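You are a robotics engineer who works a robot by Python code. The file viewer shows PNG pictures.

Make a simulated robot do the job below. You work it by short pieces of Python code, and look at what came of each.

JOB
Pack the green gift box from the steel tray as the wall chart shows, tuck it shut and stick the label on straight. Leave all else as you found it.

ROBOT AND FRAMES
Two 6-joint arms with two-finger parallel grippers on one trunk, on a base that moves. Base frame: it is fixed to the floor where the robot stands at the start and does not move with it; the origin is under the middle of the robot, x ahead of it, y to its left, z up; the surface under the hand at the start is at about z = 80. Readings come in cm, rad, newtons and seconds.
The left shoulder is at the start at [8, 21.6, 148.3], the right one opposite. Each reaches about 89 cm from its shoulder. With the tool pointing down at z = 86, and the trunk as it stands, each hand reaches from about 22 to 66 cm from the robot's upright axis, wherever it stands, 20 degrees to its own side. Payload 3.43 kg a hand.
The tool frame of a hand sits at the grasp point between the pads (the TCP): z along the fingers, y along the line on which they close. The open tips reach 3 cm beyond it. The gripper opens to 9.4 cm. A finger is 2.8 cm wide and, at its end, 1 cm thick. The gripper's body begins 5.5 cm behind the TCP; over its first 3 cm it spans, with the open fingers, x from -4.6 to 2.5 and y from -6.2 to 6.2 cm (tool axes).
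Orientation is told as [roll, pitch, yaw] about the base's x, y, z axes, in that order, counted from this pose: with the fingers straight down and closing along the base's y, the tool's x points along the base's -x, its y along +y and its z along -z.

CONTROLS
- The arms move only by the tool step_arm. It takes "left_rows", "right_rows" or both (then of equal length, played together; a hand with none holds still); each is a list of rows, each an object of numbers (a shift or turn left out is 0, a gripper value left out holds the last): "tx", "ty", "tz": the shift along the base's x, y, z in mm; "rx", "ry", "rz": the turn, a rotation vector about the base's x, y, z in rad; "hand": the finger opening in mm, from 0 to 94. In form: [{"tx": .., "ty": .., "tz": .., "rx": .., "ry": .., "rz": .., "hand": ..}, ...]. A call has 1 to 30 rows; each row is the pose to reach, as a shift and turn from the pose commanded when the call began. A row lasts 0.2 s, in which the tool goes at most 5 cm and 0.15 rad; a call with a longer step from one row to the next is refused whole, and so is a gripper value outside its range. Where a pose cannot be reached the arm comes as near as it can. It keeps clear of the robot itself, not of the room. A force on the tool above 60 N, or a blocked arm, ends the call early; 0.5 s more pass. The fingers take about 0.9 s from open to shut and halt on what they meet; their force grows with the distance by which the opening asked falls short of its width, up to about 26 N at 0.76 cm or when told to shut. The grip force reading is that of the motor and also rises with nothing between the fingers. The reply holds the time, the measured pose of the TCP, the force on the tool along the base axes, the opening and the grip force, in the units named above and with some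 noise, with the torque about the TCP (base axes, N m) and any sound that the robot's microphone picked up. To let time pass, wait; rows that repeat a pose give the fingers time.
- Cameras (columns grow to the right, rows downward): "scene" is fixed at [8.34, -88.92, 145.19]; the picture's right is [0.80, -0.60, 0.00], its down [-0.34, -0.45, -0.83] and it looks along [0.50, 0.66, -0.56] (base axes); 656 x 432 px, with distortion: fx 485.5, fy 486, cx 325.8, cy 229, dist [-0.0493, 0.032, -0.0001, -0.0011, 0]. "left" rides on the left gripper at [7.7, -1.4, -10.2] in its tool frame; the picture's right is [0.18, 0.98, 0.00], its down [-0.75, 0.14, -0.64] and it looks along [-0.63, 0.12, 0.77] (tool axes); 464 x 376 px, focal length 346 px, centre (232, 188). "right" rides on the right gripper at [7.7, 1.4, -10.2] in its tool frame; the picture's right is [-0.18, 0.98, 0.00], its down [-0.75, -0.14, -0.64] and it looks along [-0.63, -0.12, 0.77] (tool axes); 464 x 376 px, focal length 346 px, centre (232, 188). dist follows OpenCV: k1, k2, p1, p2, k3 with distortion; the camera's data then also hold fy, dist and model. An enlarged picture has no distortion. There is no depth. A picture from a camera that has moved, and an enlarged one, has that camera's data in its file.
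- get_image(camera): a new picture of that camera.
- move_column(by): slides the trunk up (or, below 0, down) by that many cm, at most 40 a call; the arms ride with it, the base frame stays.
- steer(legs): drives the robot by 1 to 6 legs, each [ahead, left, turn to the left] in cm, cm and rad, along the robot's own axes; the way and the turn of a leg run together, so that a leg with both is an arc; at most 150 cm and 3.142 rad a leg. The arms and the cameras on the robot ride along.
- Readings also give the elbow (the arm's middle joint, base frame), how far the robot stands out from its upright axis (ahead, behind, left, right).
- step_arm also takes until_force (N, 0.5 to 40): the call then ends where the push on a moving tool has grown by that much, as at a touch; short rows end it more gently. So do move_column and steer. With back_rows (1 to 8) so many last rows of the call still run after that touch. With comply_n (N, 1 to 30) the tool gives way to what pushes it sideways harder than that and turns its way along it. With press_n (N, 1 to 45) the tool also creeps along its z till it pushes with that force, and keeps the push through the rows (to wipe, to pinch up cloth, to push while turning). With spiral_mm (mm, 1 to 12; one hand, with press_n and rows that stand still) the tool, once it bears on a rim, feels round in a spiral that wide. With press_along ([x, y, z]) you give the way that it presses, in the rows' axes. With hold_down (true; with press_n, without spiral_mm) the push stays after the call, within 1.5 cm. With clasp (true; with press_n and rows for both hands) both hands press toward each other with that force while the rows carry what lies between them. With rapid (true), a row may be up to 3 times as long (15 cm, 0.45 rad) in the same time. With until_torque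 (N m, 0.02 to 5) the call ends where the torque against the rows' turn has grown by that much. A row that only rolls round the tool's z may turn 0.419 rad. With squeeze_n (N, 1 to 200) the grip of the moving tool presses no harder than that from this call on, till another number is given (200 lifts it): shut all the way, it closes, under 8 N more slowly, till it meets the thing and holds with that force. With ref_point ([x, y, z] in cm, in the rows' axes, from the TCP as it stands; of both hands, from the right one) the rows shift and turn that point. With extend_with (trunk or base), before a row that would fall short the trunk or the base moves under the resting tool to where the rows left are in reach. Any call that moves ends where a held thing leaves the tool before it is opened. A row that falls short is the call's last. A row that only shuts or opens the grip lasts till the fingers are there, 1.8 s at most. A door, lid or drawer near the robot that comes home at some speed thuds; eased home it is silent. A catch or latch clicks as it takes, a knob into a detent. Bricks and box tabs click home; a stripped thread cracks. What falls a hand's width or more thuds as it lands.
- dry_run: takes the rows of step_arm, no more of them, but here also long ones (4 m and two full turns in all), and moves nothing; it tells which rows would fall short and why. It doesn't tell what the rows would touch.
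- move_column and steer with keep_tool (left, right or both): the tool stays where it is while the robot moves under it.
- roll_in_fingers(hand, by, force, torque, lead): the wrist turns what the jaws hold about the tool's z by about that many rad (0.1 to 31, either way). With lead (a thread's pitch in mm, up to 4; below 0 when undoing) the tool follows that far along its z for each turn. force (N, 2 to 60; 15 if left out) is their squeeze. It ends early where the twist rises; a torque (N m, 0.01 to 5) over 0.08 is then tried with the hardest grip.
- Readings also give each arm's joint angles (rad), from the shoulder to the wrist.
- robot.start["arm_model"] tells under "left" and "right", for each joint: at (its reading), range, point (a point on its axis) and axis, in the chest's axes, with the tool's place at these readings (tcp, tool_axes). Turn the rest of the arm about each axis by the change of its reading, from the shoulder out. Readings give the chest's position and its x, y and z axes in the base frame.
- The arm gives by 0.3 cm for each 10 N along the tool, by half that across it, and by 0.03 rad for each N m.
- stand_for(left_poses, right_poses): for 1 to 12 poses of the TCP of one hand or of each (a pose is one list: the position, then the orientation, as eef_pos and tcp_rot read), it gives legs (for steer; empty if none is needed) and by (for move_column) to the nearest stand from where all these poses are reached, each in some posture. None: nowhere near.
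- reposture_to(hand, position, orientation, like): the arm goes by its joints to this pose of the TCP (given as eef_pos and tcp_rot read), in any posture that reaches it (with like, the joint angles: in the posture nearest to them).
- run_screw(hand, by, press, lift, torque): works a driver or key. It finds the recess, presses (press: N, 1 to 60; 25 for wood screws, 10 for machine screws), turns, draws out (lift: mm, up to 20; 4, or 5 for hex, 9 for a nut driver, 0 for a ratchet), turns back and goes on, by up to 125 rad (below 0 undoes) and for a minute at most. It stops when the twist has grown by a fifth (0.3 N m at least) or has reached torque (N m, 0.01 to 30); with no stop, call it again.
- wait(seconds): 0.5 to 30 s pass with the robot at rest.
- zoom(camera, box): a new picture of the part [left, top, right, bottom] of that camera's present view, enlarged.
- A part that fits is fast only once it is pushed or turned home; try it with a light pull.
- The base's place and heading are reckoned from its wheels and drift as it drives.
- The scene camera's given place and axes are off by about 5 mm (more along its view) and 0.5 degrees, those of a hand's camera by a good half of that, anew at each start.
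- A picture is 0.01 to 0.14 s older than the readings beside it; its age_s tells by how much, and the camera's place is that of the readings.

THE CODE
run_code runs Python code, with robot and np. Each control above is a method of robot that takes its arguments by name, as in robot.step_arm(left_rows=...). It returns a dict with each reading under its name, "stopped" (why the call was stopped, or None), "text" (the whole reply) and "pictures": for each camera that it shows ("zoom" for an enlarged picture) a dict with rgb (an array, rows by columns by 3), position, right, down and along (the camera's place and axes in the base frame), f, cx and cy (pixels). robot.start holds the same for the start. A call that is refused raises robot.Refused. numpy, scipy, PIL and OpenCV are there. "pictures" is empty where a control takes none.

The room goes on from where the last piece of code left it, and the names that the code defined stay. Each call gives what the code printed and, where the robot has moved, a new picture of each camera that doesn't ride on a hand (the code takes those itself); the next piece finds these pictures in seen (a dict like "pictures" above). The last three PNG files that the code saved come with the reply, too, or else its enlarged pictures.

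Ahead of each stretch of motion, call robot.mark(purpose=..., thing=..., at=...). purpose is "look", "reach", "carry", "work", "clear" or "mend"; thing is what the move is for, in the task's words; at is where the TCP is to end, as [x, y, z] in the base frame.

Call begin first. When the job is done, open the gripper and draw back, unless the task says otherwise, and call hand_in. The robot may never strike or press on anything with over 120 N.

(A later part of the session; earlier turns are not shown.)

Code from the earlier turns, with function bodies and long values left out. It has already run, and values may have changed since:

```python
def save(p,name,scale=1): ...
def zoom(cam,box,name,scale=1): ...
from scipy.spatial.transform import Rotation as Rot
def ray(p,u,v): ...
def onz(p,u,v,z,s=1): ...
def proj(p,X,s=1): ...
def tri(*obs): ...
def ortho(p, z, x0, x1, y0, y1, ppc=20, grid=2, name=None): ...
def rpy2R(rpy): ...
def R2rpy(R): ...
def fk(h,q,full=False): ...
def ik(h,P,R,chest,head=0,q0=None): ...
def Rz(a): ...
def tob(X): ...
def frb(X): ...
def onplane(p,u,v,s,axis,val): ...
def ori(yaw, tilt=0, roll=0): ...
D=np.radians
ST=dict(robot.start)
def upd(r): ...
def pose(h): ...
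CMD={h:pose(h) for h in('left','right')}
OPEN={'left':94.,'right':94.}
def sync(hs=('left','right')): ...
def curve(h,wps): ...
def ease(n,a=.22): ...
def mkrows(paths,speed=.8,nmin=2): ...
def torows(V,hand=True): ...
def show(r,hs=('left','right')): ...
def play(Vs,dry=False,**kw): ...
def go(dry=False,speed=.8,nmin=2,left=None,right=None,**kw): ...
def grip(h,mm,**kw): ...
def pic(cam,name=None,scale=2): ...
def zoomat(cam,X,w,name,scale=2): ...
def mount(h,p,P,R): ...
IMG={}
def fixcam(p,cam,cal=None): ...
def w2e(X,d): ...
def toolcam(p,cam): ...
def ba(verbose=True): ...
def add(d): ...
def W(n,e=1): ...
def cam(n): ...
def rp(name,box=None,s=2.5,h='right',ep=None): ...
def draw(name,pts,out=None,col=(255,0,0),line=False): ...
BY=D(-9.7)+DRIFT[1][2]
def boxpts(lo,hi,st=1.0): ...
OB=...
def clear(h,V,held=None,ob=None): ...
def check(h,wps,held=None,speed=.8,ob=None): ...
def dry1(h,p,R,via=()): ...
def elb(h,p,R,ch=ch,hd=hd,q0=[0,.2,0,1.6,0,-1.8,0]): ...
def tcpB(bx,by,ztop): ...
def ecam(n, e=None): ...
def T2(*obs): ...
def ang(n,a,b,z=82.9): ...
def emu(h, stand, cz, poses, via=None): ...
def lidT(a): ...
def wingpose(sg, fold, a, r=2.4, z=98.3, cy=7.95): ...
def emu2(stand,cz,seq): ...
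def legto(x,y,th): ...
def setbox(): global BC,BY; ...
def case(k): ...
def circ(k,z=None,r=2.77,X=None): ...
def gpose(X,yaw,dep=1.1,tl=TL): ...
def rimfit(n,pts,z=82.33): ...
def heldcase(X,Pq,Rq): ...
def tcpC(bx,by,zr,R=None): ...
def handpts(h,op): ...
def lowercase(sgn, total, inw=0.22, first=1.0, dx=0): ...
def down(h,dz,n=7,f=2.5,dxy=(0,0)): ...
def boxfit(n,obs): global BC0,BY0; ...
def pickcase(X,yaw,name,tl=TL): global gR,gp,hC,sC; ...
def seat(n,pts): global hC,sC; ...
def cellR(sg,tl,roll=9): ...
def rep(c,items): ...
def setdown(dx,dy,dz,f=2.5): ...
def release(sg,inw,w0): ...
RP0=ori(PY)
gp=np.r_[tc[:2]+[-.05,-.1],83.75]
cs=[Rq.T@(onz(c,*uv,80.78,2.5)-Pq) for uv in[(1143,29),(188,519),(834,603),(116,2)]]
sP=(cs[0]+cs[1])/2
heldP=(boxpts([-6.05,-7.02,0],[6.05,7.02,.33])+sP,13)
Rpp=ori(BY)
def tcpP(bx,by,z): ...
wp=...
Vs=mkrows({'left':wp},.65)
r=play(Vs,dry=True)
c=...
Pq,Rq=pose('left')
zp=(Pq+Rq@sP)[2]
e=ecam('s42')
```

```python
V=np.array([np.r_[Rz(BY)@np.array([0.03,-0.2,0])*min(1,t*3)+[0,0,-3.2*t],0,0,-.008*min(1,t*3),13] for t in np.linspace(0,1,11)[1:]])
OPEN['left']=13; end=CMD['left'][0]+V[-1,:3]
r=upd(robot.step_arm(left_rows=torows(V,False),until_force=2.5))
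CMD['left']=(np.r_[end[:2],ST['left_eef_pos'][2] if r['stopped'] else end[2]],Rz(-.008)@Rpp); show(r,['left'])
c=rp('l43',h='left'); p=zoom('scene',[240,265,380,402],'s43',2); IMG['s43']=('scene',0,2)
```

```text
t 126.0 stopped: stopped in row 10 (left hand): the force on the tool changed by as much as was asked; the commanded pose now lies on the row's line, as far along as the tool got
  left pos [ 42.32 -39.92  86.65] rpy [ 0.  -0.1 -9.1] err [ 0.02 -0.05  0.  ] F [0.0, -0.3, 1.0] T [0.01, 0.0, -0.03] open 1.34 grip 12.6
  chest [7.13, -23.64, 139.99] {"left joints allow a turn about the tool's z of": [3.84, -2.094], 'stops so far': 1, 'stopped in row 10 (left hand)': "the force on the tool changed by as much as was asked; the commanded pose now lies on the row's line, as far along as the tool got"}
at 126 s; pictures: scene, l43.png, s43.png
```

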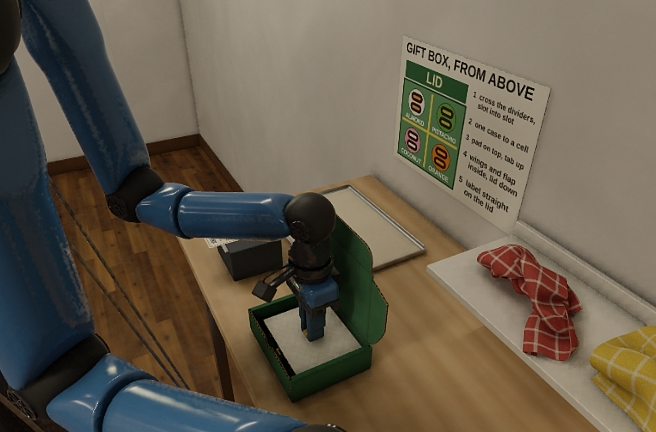

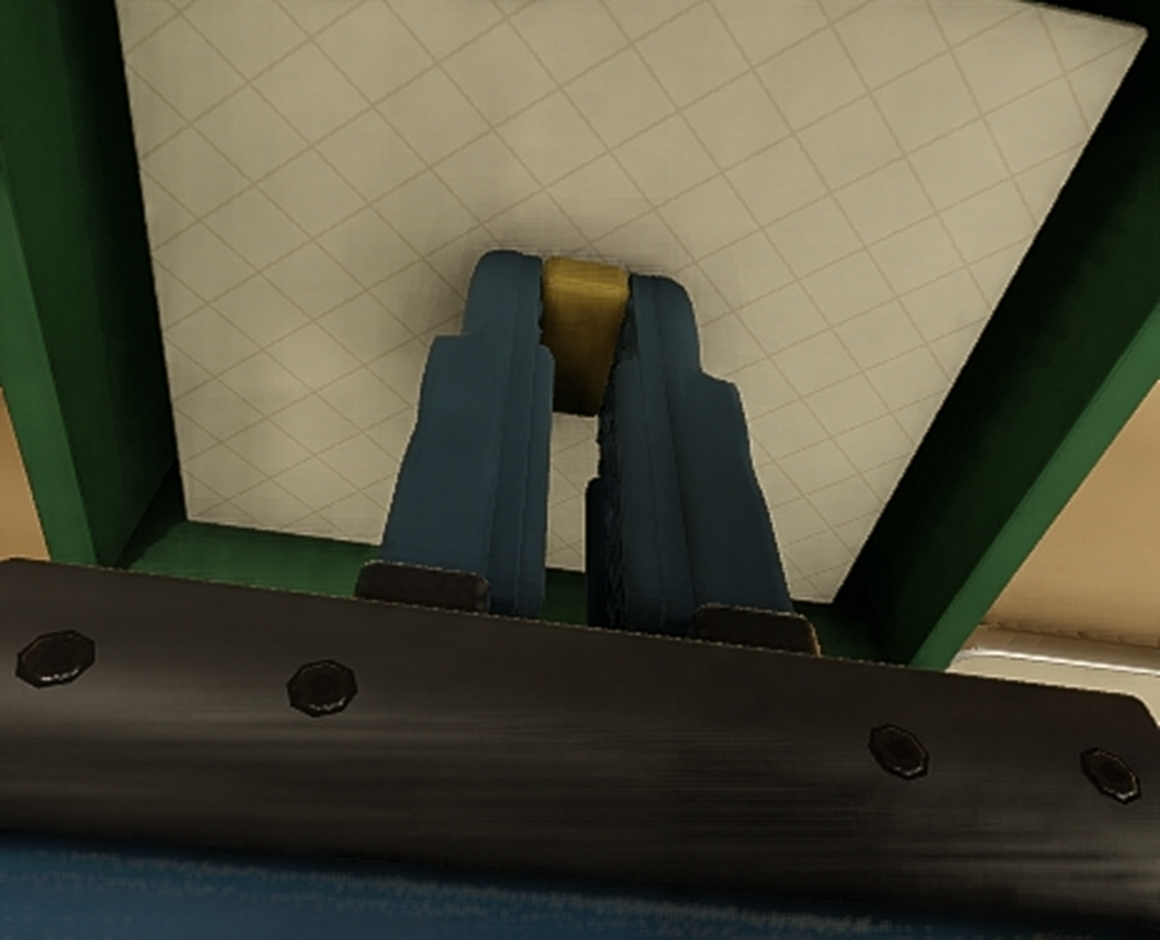

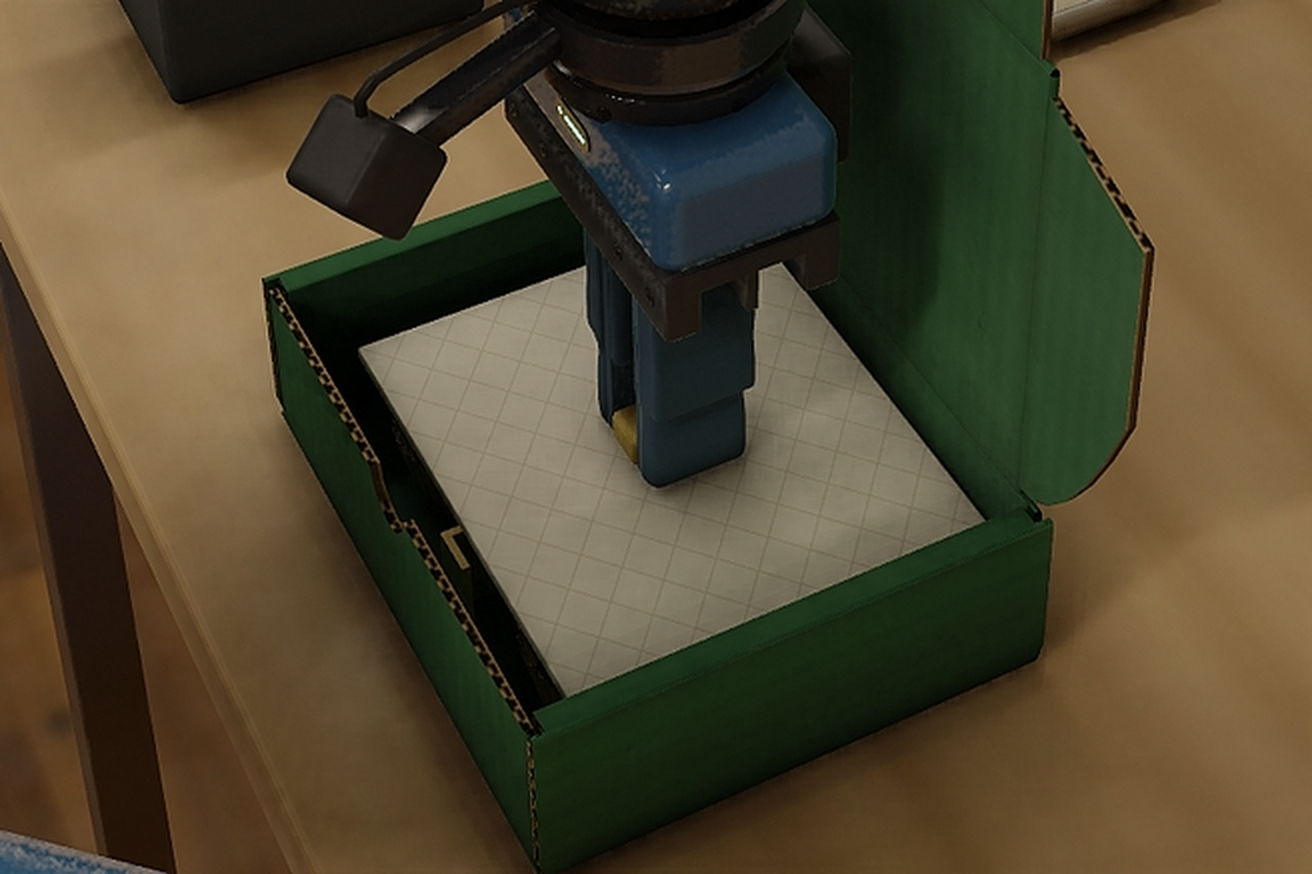

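```python
zp=83.47
for n,uv,z in [('R in a',(2,165),85.2),('R in b',(98,560),85.2),('L in a',(1158,305),85.2),('L in b',(910,663),85.2),('pad R a',(116,2),zp),('pad FR',(188,519),zp),('pad FL',(834,603),zp),('pad NL',(1146,31),zp)]: print(n,tob(onz(c,*uv,z,2.5)))
print('scene',tob(onz(ecam('s43'),360,349,zp,2)))
robot.mark(purpose='clear',thing='pad',at=list(frb([-1,3,92])))
grip('left',24,squeeze_n=200)
p0,Rp=CMD['left']
go(left=[(p0+[0,0,2.5],Rp),(frb([-1.5,3,92]),ori(BY,D(8)))],speed=.6)
c=rp('l44',h='left'); p=zoom('scene',[235,200,415,405],'s44',2); IMG['s44']=('scene',0,2)
```

```text
R in a [-1.59 -7.98 85.2 ]
R in b [ 5.89 -8.03 85.2 ]
L in a [-2.44  8.03 85.2 ]
L in b [ 6.04  8.   85.2 ]
pad R a [-3.35 -6.98 83.47]
pad FR [ 6.31 -7.05 83.47]
pad FL [ 6.36  6.87 83.47]
pad NL [-5.51  6.79 83.47]
scene [-5.34  6.85 83.47]
t 126.8 stopped: None
  left pos [ 42.38 -39.84  86.57] rpy [ 0.  -0.1 -9.1] err [ 0.08  0.03 -0.08] F [-0.5, -0.5, 0.3] T [-0.01, -0.01, 0.01] open 2.39 grip 0.1
  chest [7.13, -23.64, 139.99] {'left_mean force': [-0.13, 0.11, 0.63], 'right_mean force': [0.07, -0.01, 0.04], "left joints allow a turn about the tool's z of": [3.84, -2.094], 'stops so far': 1}
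t 128.0 stopped: None
  left pos [ 40.69 -36.57  91.84] rpy [-0.2 -8.  -8.7] err [ 0.01  0.09 -0.16] F [1.0, 0.3, 0.1] T [0.0, 0.0, 0.01] open 2.39 grip 0.2
  chest [7.17, -23.69, 139.99] {"left joints allow a turn about the tool's z of": [3.84, -2.094], 'stops so far': 1}
at 128 s; pictures: scene, l44.png, s44.png
```

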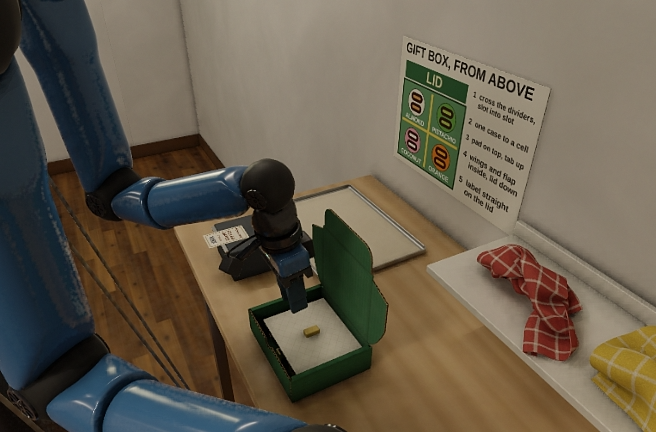

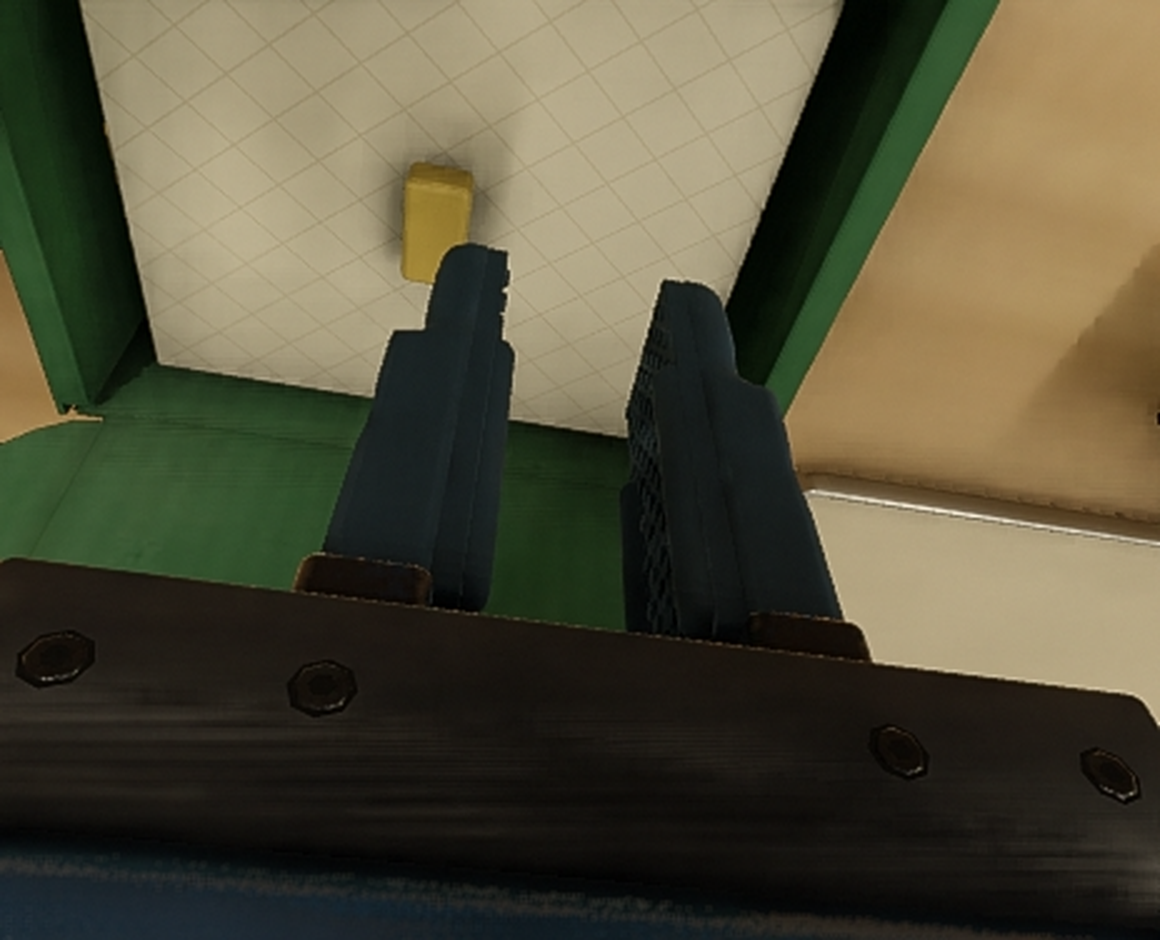

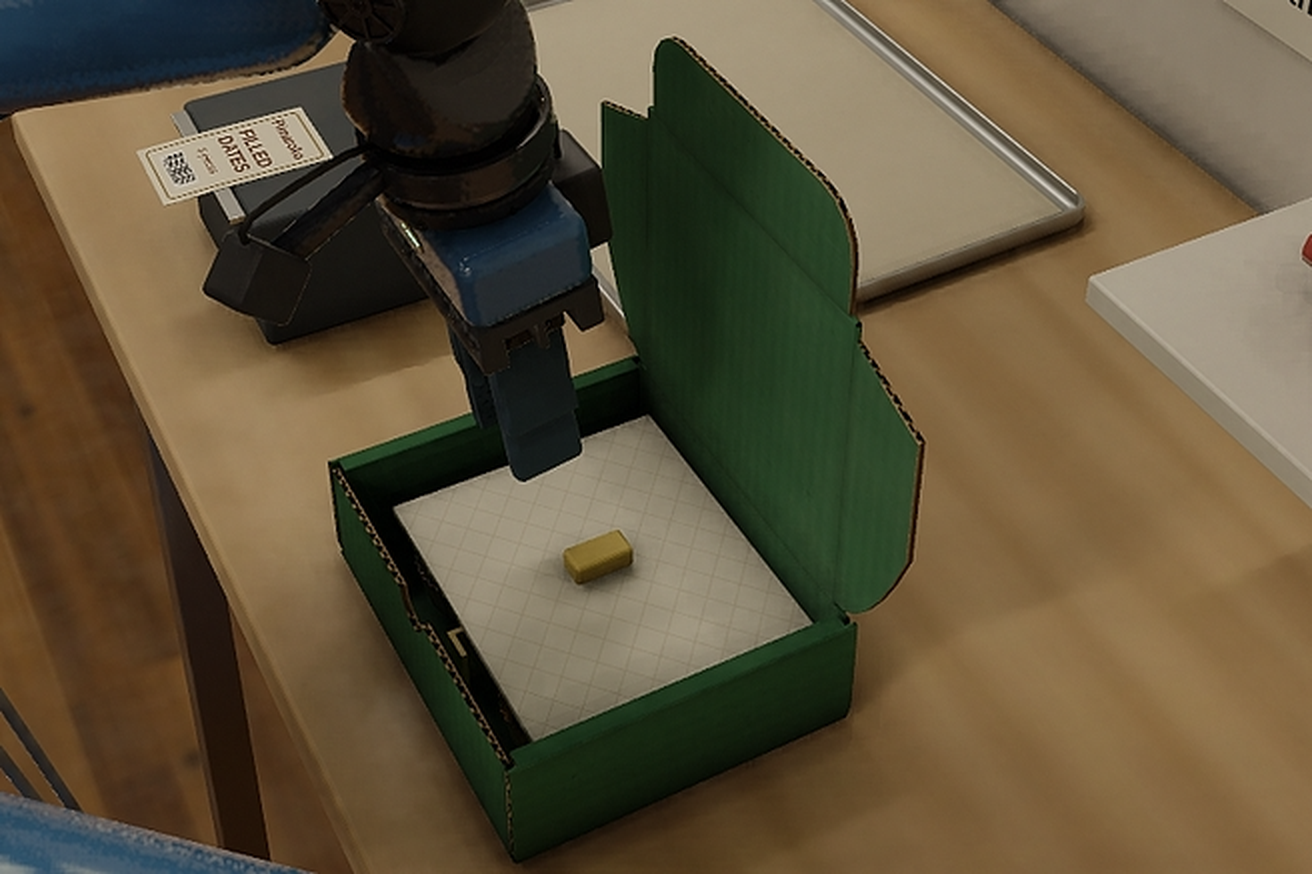

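```python
p=zoom('scene',[300,200,400,350],'s45',2.4); IMG['s45']=('scene',0,2.4)
e=ecam('s44')
for n,uv in [('flap crease R',(850,316)),('flap crease L',(655,112)),('flap top a',(690,52)),('flap top b',(810,166)),('wingR top out',(920,440)),('wingR top in',(858,342)),('wingL top out',(602,104)),('wingL top in',(648,121)),('crease R low',(838,590)),('crease R hi',(852,380)),('crease L low',(641,330)),('crease L hi',(648,150))]:
    print(n,[onplane(e,*uv,2,0,b) for b in (7.3,7.1,6.8)])
print(tob(W('labNL',2)),tob(W('labFL',2)),tob(W('labFR',2)),tob(onz(ecam('sLab'),268,474,87.5,2)),tob(W('barL',2)),tob(W('barR',2)))
```

```text
flap crease R [array([ 7.3 , -7.06, 99.03]), array([ 7.1 , -7.34, 99.31]), array([ 6.8 , -7.76, 99.73])]
flap crease L [array([ 7.3 ,  7.32, 99.15]), array([ 7.1 ,  6.95, 99.43]), array([ 6.8 ,  6.4 , 99.85])]
flap top a [array([  7.3 ,   4.54, 103.53]), array([  7.1 ,   4.18, 103.78]), array([  6.8 ,   3.66, 104.16])]
flap top b [array([  7.3 ,  -4.04, 103.58]), array([  7.1 ,  -4.34, 103.84]), array([  6.8 ,  -4.8 , 104.22])]
wingR top out [array([  7.3 , -11.64,  96.91]), array([  7.1 , -11.9 ,  97.21]), array([  6.8 , -12.28,  97.65])]
wingR top in [array([ 7.3 , -7.65, 98.28]), array([ 7.1 , -7.93, 98.57]), array([ 6.8 , -8.35, 99.  ])]
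wingL top out [array([ 7.3 , 12.05, 96.77]), array([ 7.1 , 11.65, 97.07]), array([ 6.8 , 11.05, 97.51])]
wingL top in [array([ 7.3 ,  7.92, 98.36]), array([ 7.1 ,  7.54, 98.65]), array([ 6.8 ,  6.98, 99.08])]
crease R low [array([ 7.3 , -7.53, 85.78]), array([ 7.1 , -7.81, 86.14]), array([ 6.8 , -8.22, 86.69])]
crease R hi [array([ 7.3 , -7.45, 96.37]), array([ 7.1 , -7.73, 96.67]), array([ 6.8 , -8.15, 97.12])]
crease L low [array([ 7.3 ,  8.59, 86.9 ]), array([ 7.1 ,  8.22, 87.26]), array([ 6.8 ,  7.65, 87.79])]
crease L hi [array([ 7.3 ,  7.92, 96.93]), array([ 7.1 ,  7.55, 97.22]), array([ 6.8 ,  6.99, 97.66])]
[-8.34 31.66 87.48] [ 0.09 31.5  87.45] [-0.07 26.51 87.47] [-8.49 26.63 87.5 ] [-5.84 34.04 87.43] [-6.12 24.09 87.45]
at 128 s; pictures: s45.png
```

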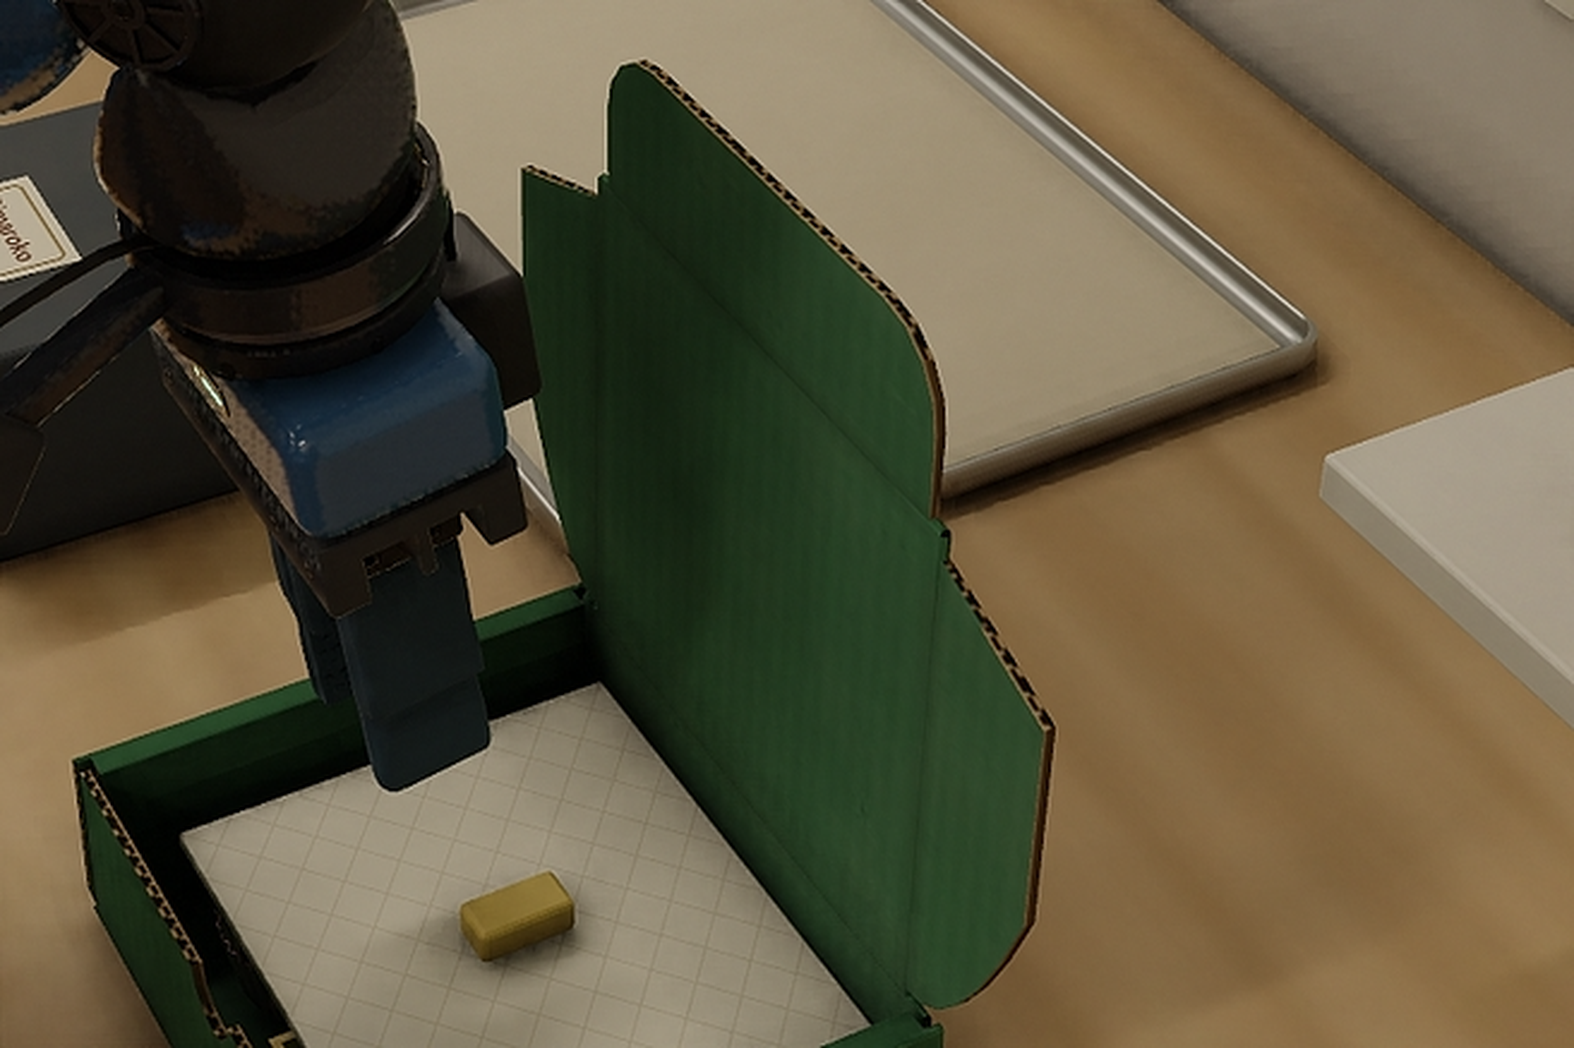

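```python
OB['lid']=([7.1,-7.9,80],[7.6,7.9,103.7])
HX,HZ=7.2,85.1
def wingpose(sg,fold,a=0,r=2.45,z=98.9,cy=7.68,hx=None):
    d=np.array([-np.sin(fold),sg*np.cos(fold),0]); n=np.array([np.cos(fold),sg*np.sin(fold),0]); p=np.array([HX if hx is None else hx,sg*cy,z])+r*d+.15*n
    Rb=ori(-sg*(D(90)-fold)); R,t=lidT(a)
    return frb(R@p+t),Rz(BY)@R@Rb
def flappose(phi,a,by=0,side=-1,tip=1.6,zc=99.15):
    # hand pinches the flap from its free edge; side -1: camera to the left
    Rf=Rot.from_euler('y',-phi).as_matrix(); p=np.array([HX,by,zc])+Rf@np.array([.15,0,tip+3]); R,t=lidT(a)
    return frb(R@p+t),Rz(BY)@R@Rf@ori(side*D(90))
def labR(pitch,side,yaw=None):
    return Rz(BY if yaw is None else yaw)@Rot.from_euler('y',-(D(90)-pitch)).as_matrix()@ori(side*D(90))
print(labR(0,1))
def emuseq(h,stand,cz,poses,q0=[0,.2,0,1.6,0,-1.7,0]):
    ch=np.array(ST['chest position']); hd=ST['robot x, y, heading'][2]; Rr=Rz(hd-stand[2]); rows=[]; out=[]; q=q0
    for p,R in poses:
        pp=Rr@(np.array(p,float)-[stand[0],stand[1],cz])+ch; RR=Rr@R
        rows.append(np.r_[pp-CMD[h][0],Rot.from_matrix(RR@CMD[h][1].T).as_rotvec(),0])
        q,e,m=ik(h,p,R,np.array([stand[0],stand[1],cz]),stand[2],q); el=fk(h,q,True)[2][3]
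        out.append('[e%.1f m%.2f q4 %.1f q5 %.1f q6 %.1f el %.0f,%.0f]'%(e,m,q[4],q[5],q[6],el[0],el[1]))
    print(h,stand,cz,' '.join(out)); print('    ',robot.dry_run(**{h+'_rows':torows(rows,False)})['text'][:150])
lab=lambda s:[(frb([-10,29,95]),labR(D(50),s)),(frb([-14,29,88]),labR(D(10),s)),(frb([-9.6,29,87.5]),labR(0,s)),(frb([-10,25,91]),labR(D(5),s)),(frb([-8,10,90]),labR(D(10),s)),(frb([-5.2,0,87.3]),labR(D(14),s)),(frb([-9,0,88.3]),labR(D(14),s))]
for st in [(-8,-26,-.33),(-10,-22,-.33),(-8,-30,-.2)]:
    for cz in (146,138): emuseq('left',st,cz,lab(1))
```

```text
[[-0.15 -0.    0.99]
 [-0.99  0.   -0.15]
 [-0.   -1.   -0.  ]]
left (-8, -26, -0.33) 146 [e0.0 m0.41 q4 0.1 q5 -0.9 q6 1.3 el -6,16] [e0.0 m0.57 q4 -0.9 q5 0.7 q6 2.3 el -5,11] [e0.0 m0.73 q4 -0.4 q5 0.8 q6 1.9 el -2,16] [e0.0 m0.61 q4 0.2 q5 0.5 q6 1.4 el -8,21] [e0.0 m0.84 q4 1.5 q5 0.9 q6 0.4 el 3,27] [e0.0 m0.98 q4 1.6 q5 1.0 q6 0.4 el 10,19] [e0.0 m0.86 q4 1.7 q5 1.1 q6 0.4 el 8,21]
     left hand would fall short: row 1, 2, 3, 4, 5, 6, 7 (row 1: the arm would meet the robot's body; short by 2.0 cm and 0.105 rad; another posture of the
left (-8, -26, -0.33) 138 [e0.0 m0.17 q4 0.1 q5 -1.2 q6 1.4 el -6,16] [e0.0 m0.42 q4 -1.2 q5 0.5 q6 2.6 el -8,8] [e0.0 m0.58 q4 -0.6 q5 0.6 q6 2.1 el -7,14] [e0.0 m0.49 q4 0.4 q5 0.3 q6 1.2 el -11,20] [e0.0 m0.75 q4 1.6 q5 0.9 q6 0.1 el 0,29] [e0.0 m0.97 q4 1.8 q5 1.0 q6 0.1 el 7,22] [e0.0 m0.85 q4 1.8 q5 1.2 q6 0.1 el 7,24]
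     left hand would fall short: row 1, 2, 3, 4, 5, 6, 7 (row 1: the arm would meet the robot's body; short by 1.8 cm and 0.087 rad; another posture of the
left (-10, -22, -0.33) 146 [e0.0 m0.45 q4 -0.0 q5 -0.9 q6 1.6 el -5,20] [e0.0 m0.61 q4 0.2 q5 0.5 q6 1.4 el -8,20] [e0.0 m0.78 q4 0.1 q5 0.7 q6 1.5 el -2,20] [e0.0 m0.69 q4 0.8 q5 0.6 q6 0.9 el -5,24] [e0.0 m0.95 q4 1.5 q5 0.9 q6 0.4 el 6,24] [e0.0 m0.93 q4 1.6 q5 1.0 q6 0.4 el 13,16] [e0.0 m0.89 q4 1.6 q5 1.1 q6 0.4 el 11,17]
     every row is in reach
left (-10, -22, -0.33) 138 [e0.0 m0.21 q4 -0.0 q5 -1.2 q6 1.6 el -4,20] [e0.0 m0.48 q4 0.4 q5 0.2 q6 1.2 el -12,20] [e0.0 m0.63 q4 0.1 q5 0.5 q6 1.5 el -7,20] [e0.0 m0.57 q4 1.1 q5 0.4 q6 0.5 el -8,25] [e0.0 m0.87 q4 1.7 q5 0.9 q6 0.1 el 3,26] [e0.0 m0.98 q4 1.7 q5 1.0 q6 0.1 el 10,19] [e0.0 m0.88 q4 1.8 q5 1.1 q6 0.1 el 9,20]
     every row is in reach
left (-8, -30, -0.2) 146 [e0.0 m0.46 q4 0.2 q5 -1.0 q6 1.2 el -4,17] [e0.0 m0.63 q4 2.0 q5 -0.7 q6 -0.7 el -3,12] [e0.0 m0.37 q4 2.5 q5 -0.8 q6 -1.1 el -0,17] [e0.0 m0.03 q4 2.8 q5 -0.5 q6 -1.3 el -6,19] [e7.1 m0.00 q4 2.9 q5 -0.2 q6 -1.2 el -3,24] [e0.0 m0.96 q4 1.5 q5 0.9 q6 0.4 el 9,20] [e0.0 m0.84 q4 1.6 q5 1.0 q6 0.3 el 8,22]
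     left hand would fall short: row 1, 2, 3, 4, 5, 6, 7 (row 1: the arm would meet the robot's body; short by 0.5 cm and 0.017 rad; another posture of the
left (-8, -30, -0.2) 138 [e0.0 m0.22 q4 0.2 q5 -1.2 q6 1.3 el -3,18] [e0.0 m0.51 q4 1.8 q5 -0.7 q6 -0.4 el -6,10] [e0.0 m0.57 q4 2.3 q5 -0.6 q6 -0.8 el -5,15] [e0.0 m0.28 q4 2.6 q5 -0.3 q6 -1.0 el -9,18] [e0.0 m0.73 q4 1.6 q5 0.8 q6 0.1 el -0,29] [e0.0 m0.96 q4 1.7 q5 0.9 q6 0.0 el 7,23] [e0.0 m0.84 q4 1.8 q5 1.1 q6 0.0 el 6,25]
     left hand would fall short: row 2, 3, 4, 5, 6, 7 (row 2: the arm would meet the robot's body; short by 8.0 cm and 0.768 rad; another posture of the ar
at 128 s; pictures: scene
```

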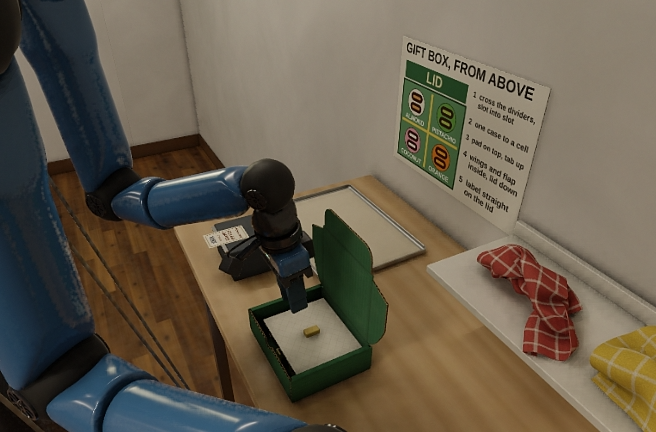

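```python
for st in [(-10,-22,-.33),(-11,-21,-.33)]:
    seq=[{'left':wingpose(1,D(f),D(a)),'right':wingpose(-1,D(f),D(a))} for f,a in [(0,0),(30,0),(60,0),(90,0),(110,0),(125,0),(95,0),(95,20),(95,40),(95,55)]]
    for cz in (147,): 
        emu2(st,cz,seq)
        for h in('left','right'): print(h,[np.r_[ik(h,*s[h],np.array([st[0],st[1],cz]),st[2],[0,.2,0,1.6,0,-1.7,0])[0][[3,5,6]]] for s in seq[::3]])
    for h,sd in(('left',-1),('right',1),('right',-1),('left',1)):
        emuseq(h,st,147,[flappose(D(f),0,side=sd) for f in (0,30,60,90,110,125)])
```

```text
(-10, -22, -0.33) 147 every row is in reach
left [array([ 1.23, -1.75, -1.19]), array([ 1.3 , -1.78,  0.44]), array([ 1.3 , -1.78,  0.53]), array([ 1.58, -0.9 ,  1.31])]
right [array([ 0.98, -1.64, -1.53]), array([ 1.14, -1.71,  0.09]), array([ 1.14, -1.71,  0.18]), array([ 1.62, -0.5 ,  0.47])]
left (-10, -22, -0.33) 147 [e0.0 m0.23 q4 0.0 q5 -1.8 q6 -1.0 el 32,12] [e0.0 m0.53 q4 -0.3 q5 -1.5 q6 -0.9 el 22,14] [e0.0 m0.99 q4 -0.8 q5 -1.0 q6 -0.5 el 15,16] [e0.0 m1.07 q4 -1.8 q5 -0.9 q6 0.4 el 15,16] [e0.2 m0.18 q4 -2.3 q5 -1.4 q6 1.0 el 24,9] [e4.3 m0.18 q4 -2.5 q5 -1.5 q6 1.1 el 24,10]
     left hand would fall short: row 6 (row 6: the arm is stretched; short by 1.4 cm and 0.297 rad; the last pose is in reach with the trunk moved by -15.0
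right (-10, -22, -0.33) 147 [e0.0 m0.26 q4 0.0 q5 -1.8 q6 -1.4 el 33,-11] [e0.0 m0.60 q4 -0.1 q5 -1.4 q6 -1.3 el 22,-15] [e0.0 m0.91 q4 -0.4 q5 -0.7 q6 -1.1 el 13,-19] [e0.0 m0.73 q4 -2.1 q5 -0.5 q6 0.6 el 12,-19] [e0.0 m0.12 q4 -2.7 q5 -1.1 q6 1.2 el 19,-15] [e3.3 m0.00 q4 -2.9 q5 -1.4 q6 1.4 el 25,-12]
     right hand would fall short: row 1, 2, 3, 4, 5, 6 (row 1: the arm would meet the other arm; short by 1.4 cm and 0.052 rad; no clear posture reaches th
right (-10, -22, -0.33) 147 [e0.0 m0.26 q4 0.0 q5 -1.8 q6 1.8 el 33,-11] [e0.0 m0.60 q4 -0.1 q5 -1.4 q6 1.8 el 22,-15] [e0.0 m0.91 q4 -0.4 q5 -0.7 q6 2.1 el 13,-19] [e3.4 m0.00 q4 -1.4 q5 -0.3 q6 3.0 el 11,-20] [e10.3 m0.00 q4 -1.5 q5 -0.3 q6 3.0 el 10,-20] [e15.4 m0.00 q4 -1.5 q5 -0.3 q6 3.0 el 11,-20]
     right hand would fall short: row 1, 2, 3, 4, 5, 6 (row 1: the arm would meet the other arm; short by 1.5 cm and 0.035 rad; no clear posture reaches th
left (-10, -22, -0.33) 147 [e0.0 m0.23 q4 0.0 q5 -1.8 q6 2.1 el 32,12] [e0.0 m0.53 q4 -0.3 q5 -1.5 q6 2.2 el 22,14] [e0.0 m0.41 q4 -0.8 q5 -1.0 q6 2.6 el 15,16] [e4.5 m0.00 q4 -1.4 q5 -0.8 q6 3.0 el 13,18] [e10.6 m0.00 q4 -1.6 q5 -0.8 q6 3.0 el 13,18] [e15.2 m0.00 q4 -1.7 q5 -0.8 q6 3.0 el 13,18]
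     left hand would fall short: row 4, 5, 6 (row 4: joint 6 at its end (1 is at the shoulder); short by 1.2 cm and 0.262 rad; the last pose is in reach wi
(-11, -21, -0.33) 147 every row is in reach
left [array([ 1.15, -1.72, -1.19]), array([ 1.23, -1.75,  0.44]), array([ 1.23, -1.75,  0.53]), array([ 1.54, -0.9 ,  1.3 ])]
right [array([ 0.89, -1.61, -1.54]), array([ 1.07, -1.68,  0.07]), array([ 1.07, -1.68,  0.16]), array([ 1.59, -0.5 ,  0.4 ])]
left (-11, -21, -0.33) 147 [e0.0 m0.27 q4 0.0 q5 -1.7 q6 -1.0 el 33,12] [e0.0 m0.55 q4 -0.3 q5 -1.5 q6 -0.9 el 23,13] [e0.0 m1.00 q4 -0.8 q5 -1.0 q6 -0.5 el 16,16] [e0.0 m1.05 q4 -1.8 q5 -0.9 q6 0.4 el 16,15] [e0.7 m0.18 q4 -2.3 q5 -1.4 q6 1.0 el 25,8] [e4.9 m0.18 q4 -2.5 q5 -1.5 q6 1.1 el 25,10]
     left hand would fall short: row 6 (row 6: the arm is stretched; short by 1.4 cm and 0.349 rad; the last pose is in reach with the trunk moved by -15.0
right (-11, -21, -0.33) 147 [e0.0 m0.29 q4 0.0 q5 -1.7 q6 -1.4 el 34,-11] [e0.0 m0.62 q4 -0.1 q5 -1.4 q6 -1.3 el 22,-15] [e0.0 m0.93 q4 -0.4 q5 -0.7 q6 -1.1 el 14,-19] [e0.0 m0.67 q4 -2.2 q5 -0.4 q6 0.7 el 13,-19] [e0.0 m0.08 q4 -2.8 q5 -1.1 q6 1.3 el 20,-15] [e3.6 m0.00 q4 -2.9 q5 -1.4 q6 1.4 el 25,-12]
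     right hand would fall short: row 2, 3, 4, 5, 6 (row 2: the arm would meet the other arm; short by 2.1 cm and 0.524 rad; no clear posture reaches the l
right (-11, -21, -0.33) 147 [e0.0 m0.29 q4 0.0 q5 -1.7 q6 1.8 el 34,-11] [e0.0 m0.62 q4 -0.1 q5 -1.4 q6 1.8 el 22,-15] [e0.0 m0.93 q4 -0.4 q5 -0.7 q6 2.1 el 14,-19] [e3.4 m0.00 q4 -1.4 q5 -0.3 q6 3.0 el 11,-20] [e10.3 m0.00 q4 -1.5 q5 -0.2 q6 3.0 el 11,-20] [e15.4 m0.00 q4 -1.5 q5 -0.2 q6 3.0 el 11,-20]
     right hand would fall short: row 2, 3, 4, 5, 6 (row 2: the arm would meet the other arm; short by 2.1 cm and 0.489 rad; no clear posture reaches the l
left (-11, -21, -0.33) 147 [e0.0 m0.27 q4 0.0 q5 -1.7 q6 2.1 el 33,12] [e0.0 m0.55 q4 -0.3 q5 -1.5 q6 2.2 el 23,13] [e0.0 m0.40 q4 -0.8 q5 -1.0 q6 2.6 el 16,16] [e4.6 m0.00 q4 -1.4 q5 -0.8 q6 3.0 el 14,17] [e10.7 m0.00 q4 -1.6 q5 -0.8 q6 3.0 el 14,17] [e15.3 m0.00 q4 -1.7 q5 -0.8 q6 3.0 el 14,17]
     left hand would fall short: row 4, 5, 6 (row 4: joint 6 at its end (1 is at the shoulder); short by 1.2 cm and 0.262 rad; the last pose is in reach wi
at 128 s; pictures: scene
```

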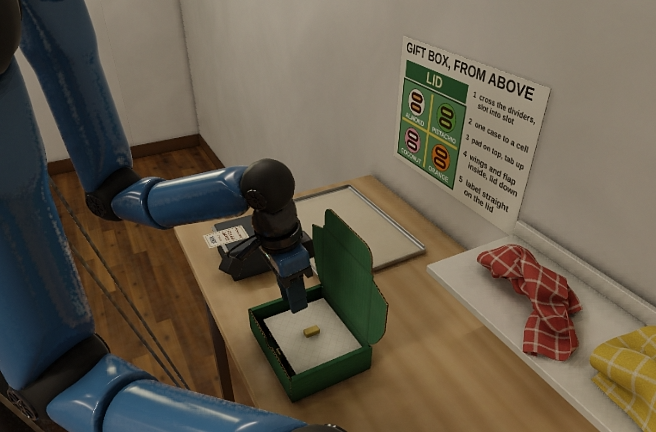

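```python
robot.mark(purpose='reach',thing='the two wings of the lid',at=list(wingpose(1,0)[0]))
l=legto(-10,-22,-0.33); print(l)
r=upd(robot.steer(legs=[l],keep_tool='both')); sync(); show(r); print(ST['robot x, y, heading'])
if not r['stopped']:
    r=upd(robot.move_column(by=7.5)); sync(); show(r)
EP=3
c=rp('l46',h='left'); rp('r46')
```

```text
[-16.81681743551874, -3.5752132621126225, -0.0020000000000000018]
t 132.0 stopped: None
  left pos [ 41.01 -36.59  91.75] rpy [-0.2 -8.  -8.7] err [0. 0. 0.] F [0.2, 0.9, -0.1] T [0.0, -0.01, 0.0] open 2.39 grip 0.1
  right pos [ 21.02 -73.72  89.72] rpy [  0.1  -4.9 -34.1] err [0. 0. 0.] F [-0.8, 0.1, -0.2] T [0.02, 0.02, 0.01] open 1.4 grip 0.0
  chest [-9.81, -21.56, 139.98] {'stops so far': 1}
[-9.88, -21.68, -0.332]
t 133.5 stopped: None
  left pos [ 40.99 -36.59  99.27] rpy [-0.2 -8.  -8.7] err [0. 0. 0.] F [-0.8, 0.7, 0.1] T [0.02, 0.01, -0.02] open 2.39 grip 0.0
  right pos [ 21.02 -73.51  97.12] rpy [  0.1  -4.9 -34.2] err [0. 0. 0.] F [-0.3, 0.6, -0.1] T [-0.02, -0.04, -0.02] open 1.4 grip 0.0
  chest [-9.64, -21.51, 147.5] {'stops so far': 1}
at 134 s; pictures: scene, l46.png, r46.png
```

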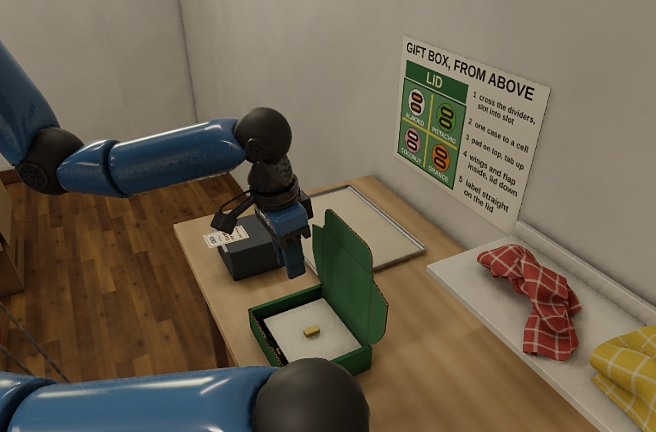

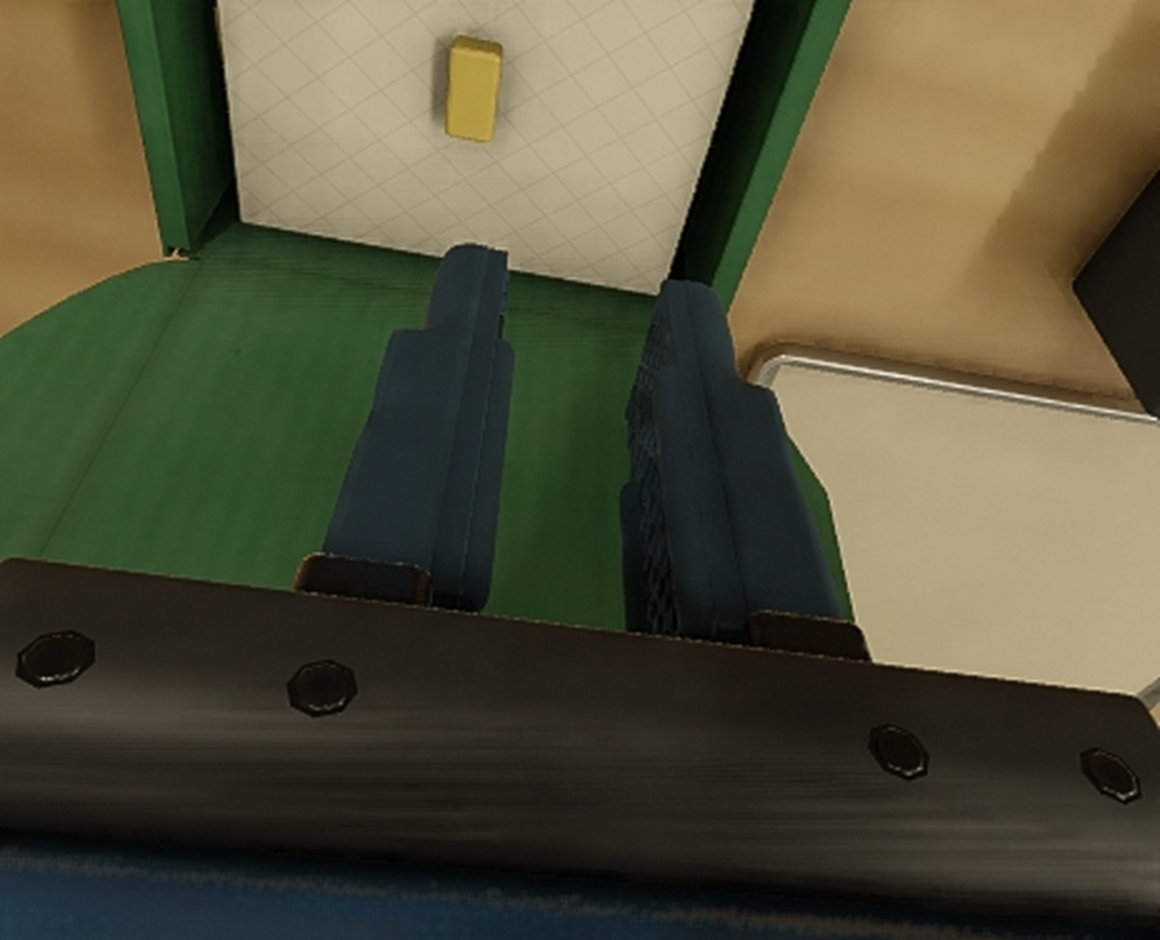

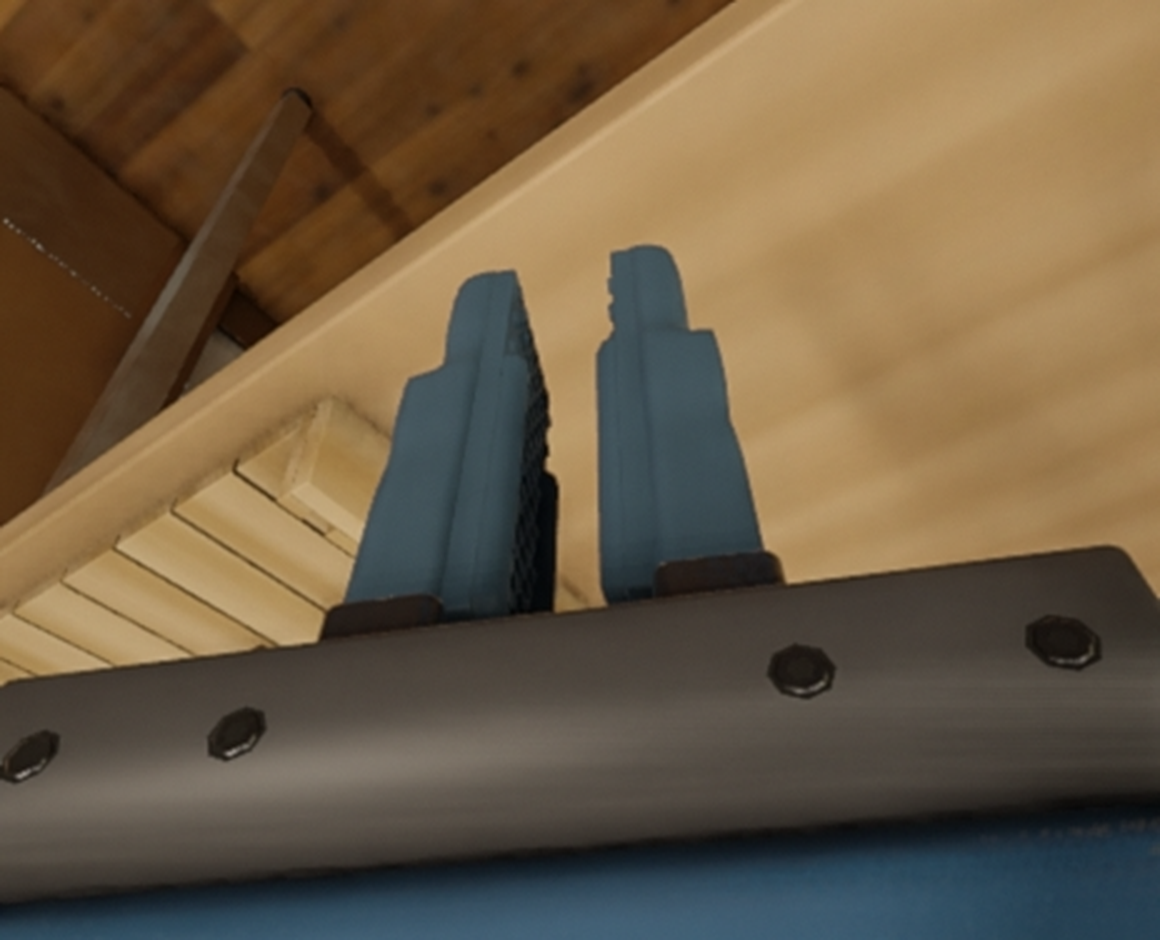

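```python
add({'padB_FR':[('l44',159,364),('l46',241,222)],'hR':[('l44',103,419),('l46',198,260)],'dispFR':[('l46',1074,288),('l39',1025,455),('l37',1066,473)],'tabB':[('l44',407,281),('l46',447,134)],'tabB2':[('l44',472,174),('l46',502,43)]})
ba(False); setbox(); c=cam('l46')
for n,uv,z in [('R in a',(152,2),85.2),('R in b',(187,248),85.2),('L in a',(817,2),85.2),('L in b',(712,285),85.2),('hinge R',(198,260),85.2),('pad FR',(241,222),83.47),('pad back',(640,292),83.47)]: print(n,tob(onz(c,*uv,z,2.5)))
pl=wingpose(1,0,r=7.3,z=99.2); pr=wingpose(-1,0,r=7.3,z=99.2)
wl=[(frb([-0.5,10,99.6]),ori(BY-D(35),D(4)),26),(frb([3.5,16,99.4]),ori(BY-D(72)),28),(*pl,28)]
wr=[(frb([-4,-26,98.6]),ori(D(20),D(2)),22),(frb([4.5,-18.5,99.2]),ori(D(68)),28),(*pr,28)]
Vs=mkrows({'left':wl,'right':wr},.8); clear('left',Vs['left']); clear('right',Vs['right']); r=play(Vs,dry=True)
```

```text
scene [-0.16 -0.11  0.47] [0.1  0.21 0.  ]
left [ 0.06 -0.12  0.33] [-0.09  0.   -0.1 ]
right [0.28 0.11 0.1 ] [ 0.04 -0.51 -0.04]
finger [1.25 0.06 2.99] drift {0: (array([0., 0.]), np.float64(0.0)), 1: (array([-0.23,  0.01]), np.float64(0.06)), 2: (array([-0.18, -0.05]), np.float64(0.27)), 3: (array([ 0.34, -0.09]), np.float64(0.09))} rms 0.032355349172782724
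bad [('padFR', 'l3a', array([ 0.04, -0.15])), ('padFL', 'r2b', array([-0.01, -0.1 ])), ('padFL', 'l3a', array([ 0.01, -0.11])), ('padNL', 'lz2', array([ 0.09, -0.02])), ('padNL', 'l3a', array([ 0.01, -0.13])), ('A_ffoot_bot', 'l3a', array([ 0.  , -0.11])), ('BLtop', 'bx2', array([ 0.06, -0.08])), ('BLtop', 'rF', array([-0.02, -0.16]))]
box [ 42.1  -40.03   0.  ] -8.823438172253148
R in a [-0.55 -7.86 85.2 ]
R in b [ 6.73 -8.05 85.2 ]
L in a [-3.77  8.25 85.2 ]
L in b [ 4.72  8.21 85.2 ]
hinge R [ 7.12 -7.77 85.2 ]
pad FR [ 6.65 -6.9  83.47]
pad back [ 6.66  6.39 83.47]
{('finger', 'wings'): (1.18, 18), ('body', 'lid'): (2.67, 18)}
{('finger', 'wingR'): (1.18, 18), ('body', 'lid'): (2.67, 18)}
19 rows: every row is in reach
at 134 s; pictures: scene
```

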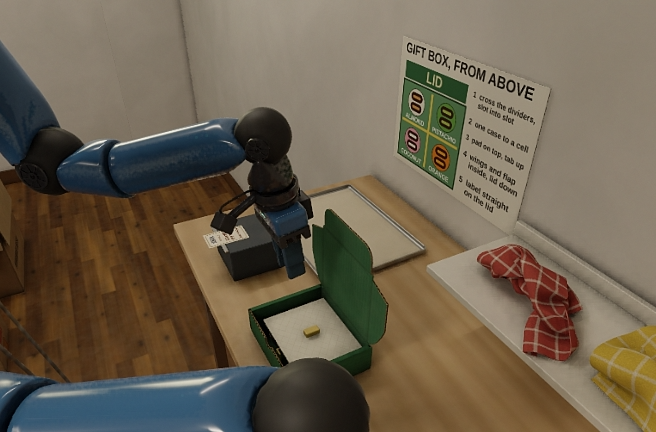

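```python
play(Vs)
cl=rp('l47',h='left'); cr=rp('r47')
```

```text
t 137.9 stopped: None
  left pos [ 51.53 -26.4   99.26] rpy [  0.1   0.1 -99. ] err [-0.13 -0.05  0.06] F [-0.4, -0.3, -0.2] T [-0.01, 0.0, -0.03] open 2.83 grip 0.1
  right pos [ 47.08 -56.2   99.23] rpy [ 0.2 -0.2 81.2] err [ 0.02 -0.24  0.03] F [0.0, -0.1, -0.4] T [0.01, 0.05, -0.03] open 2.82 grip 0.0
  chest [-9.62, -21.53, 147.5] {"left joints allow a turn about the tool's z of": [1.745, -4.189], "right joints allow a turn about the tool's z of": [4.538, -1.396], 'stops so far': 1}
at 138 s; pictures: scene, l47.png, r47.png
```

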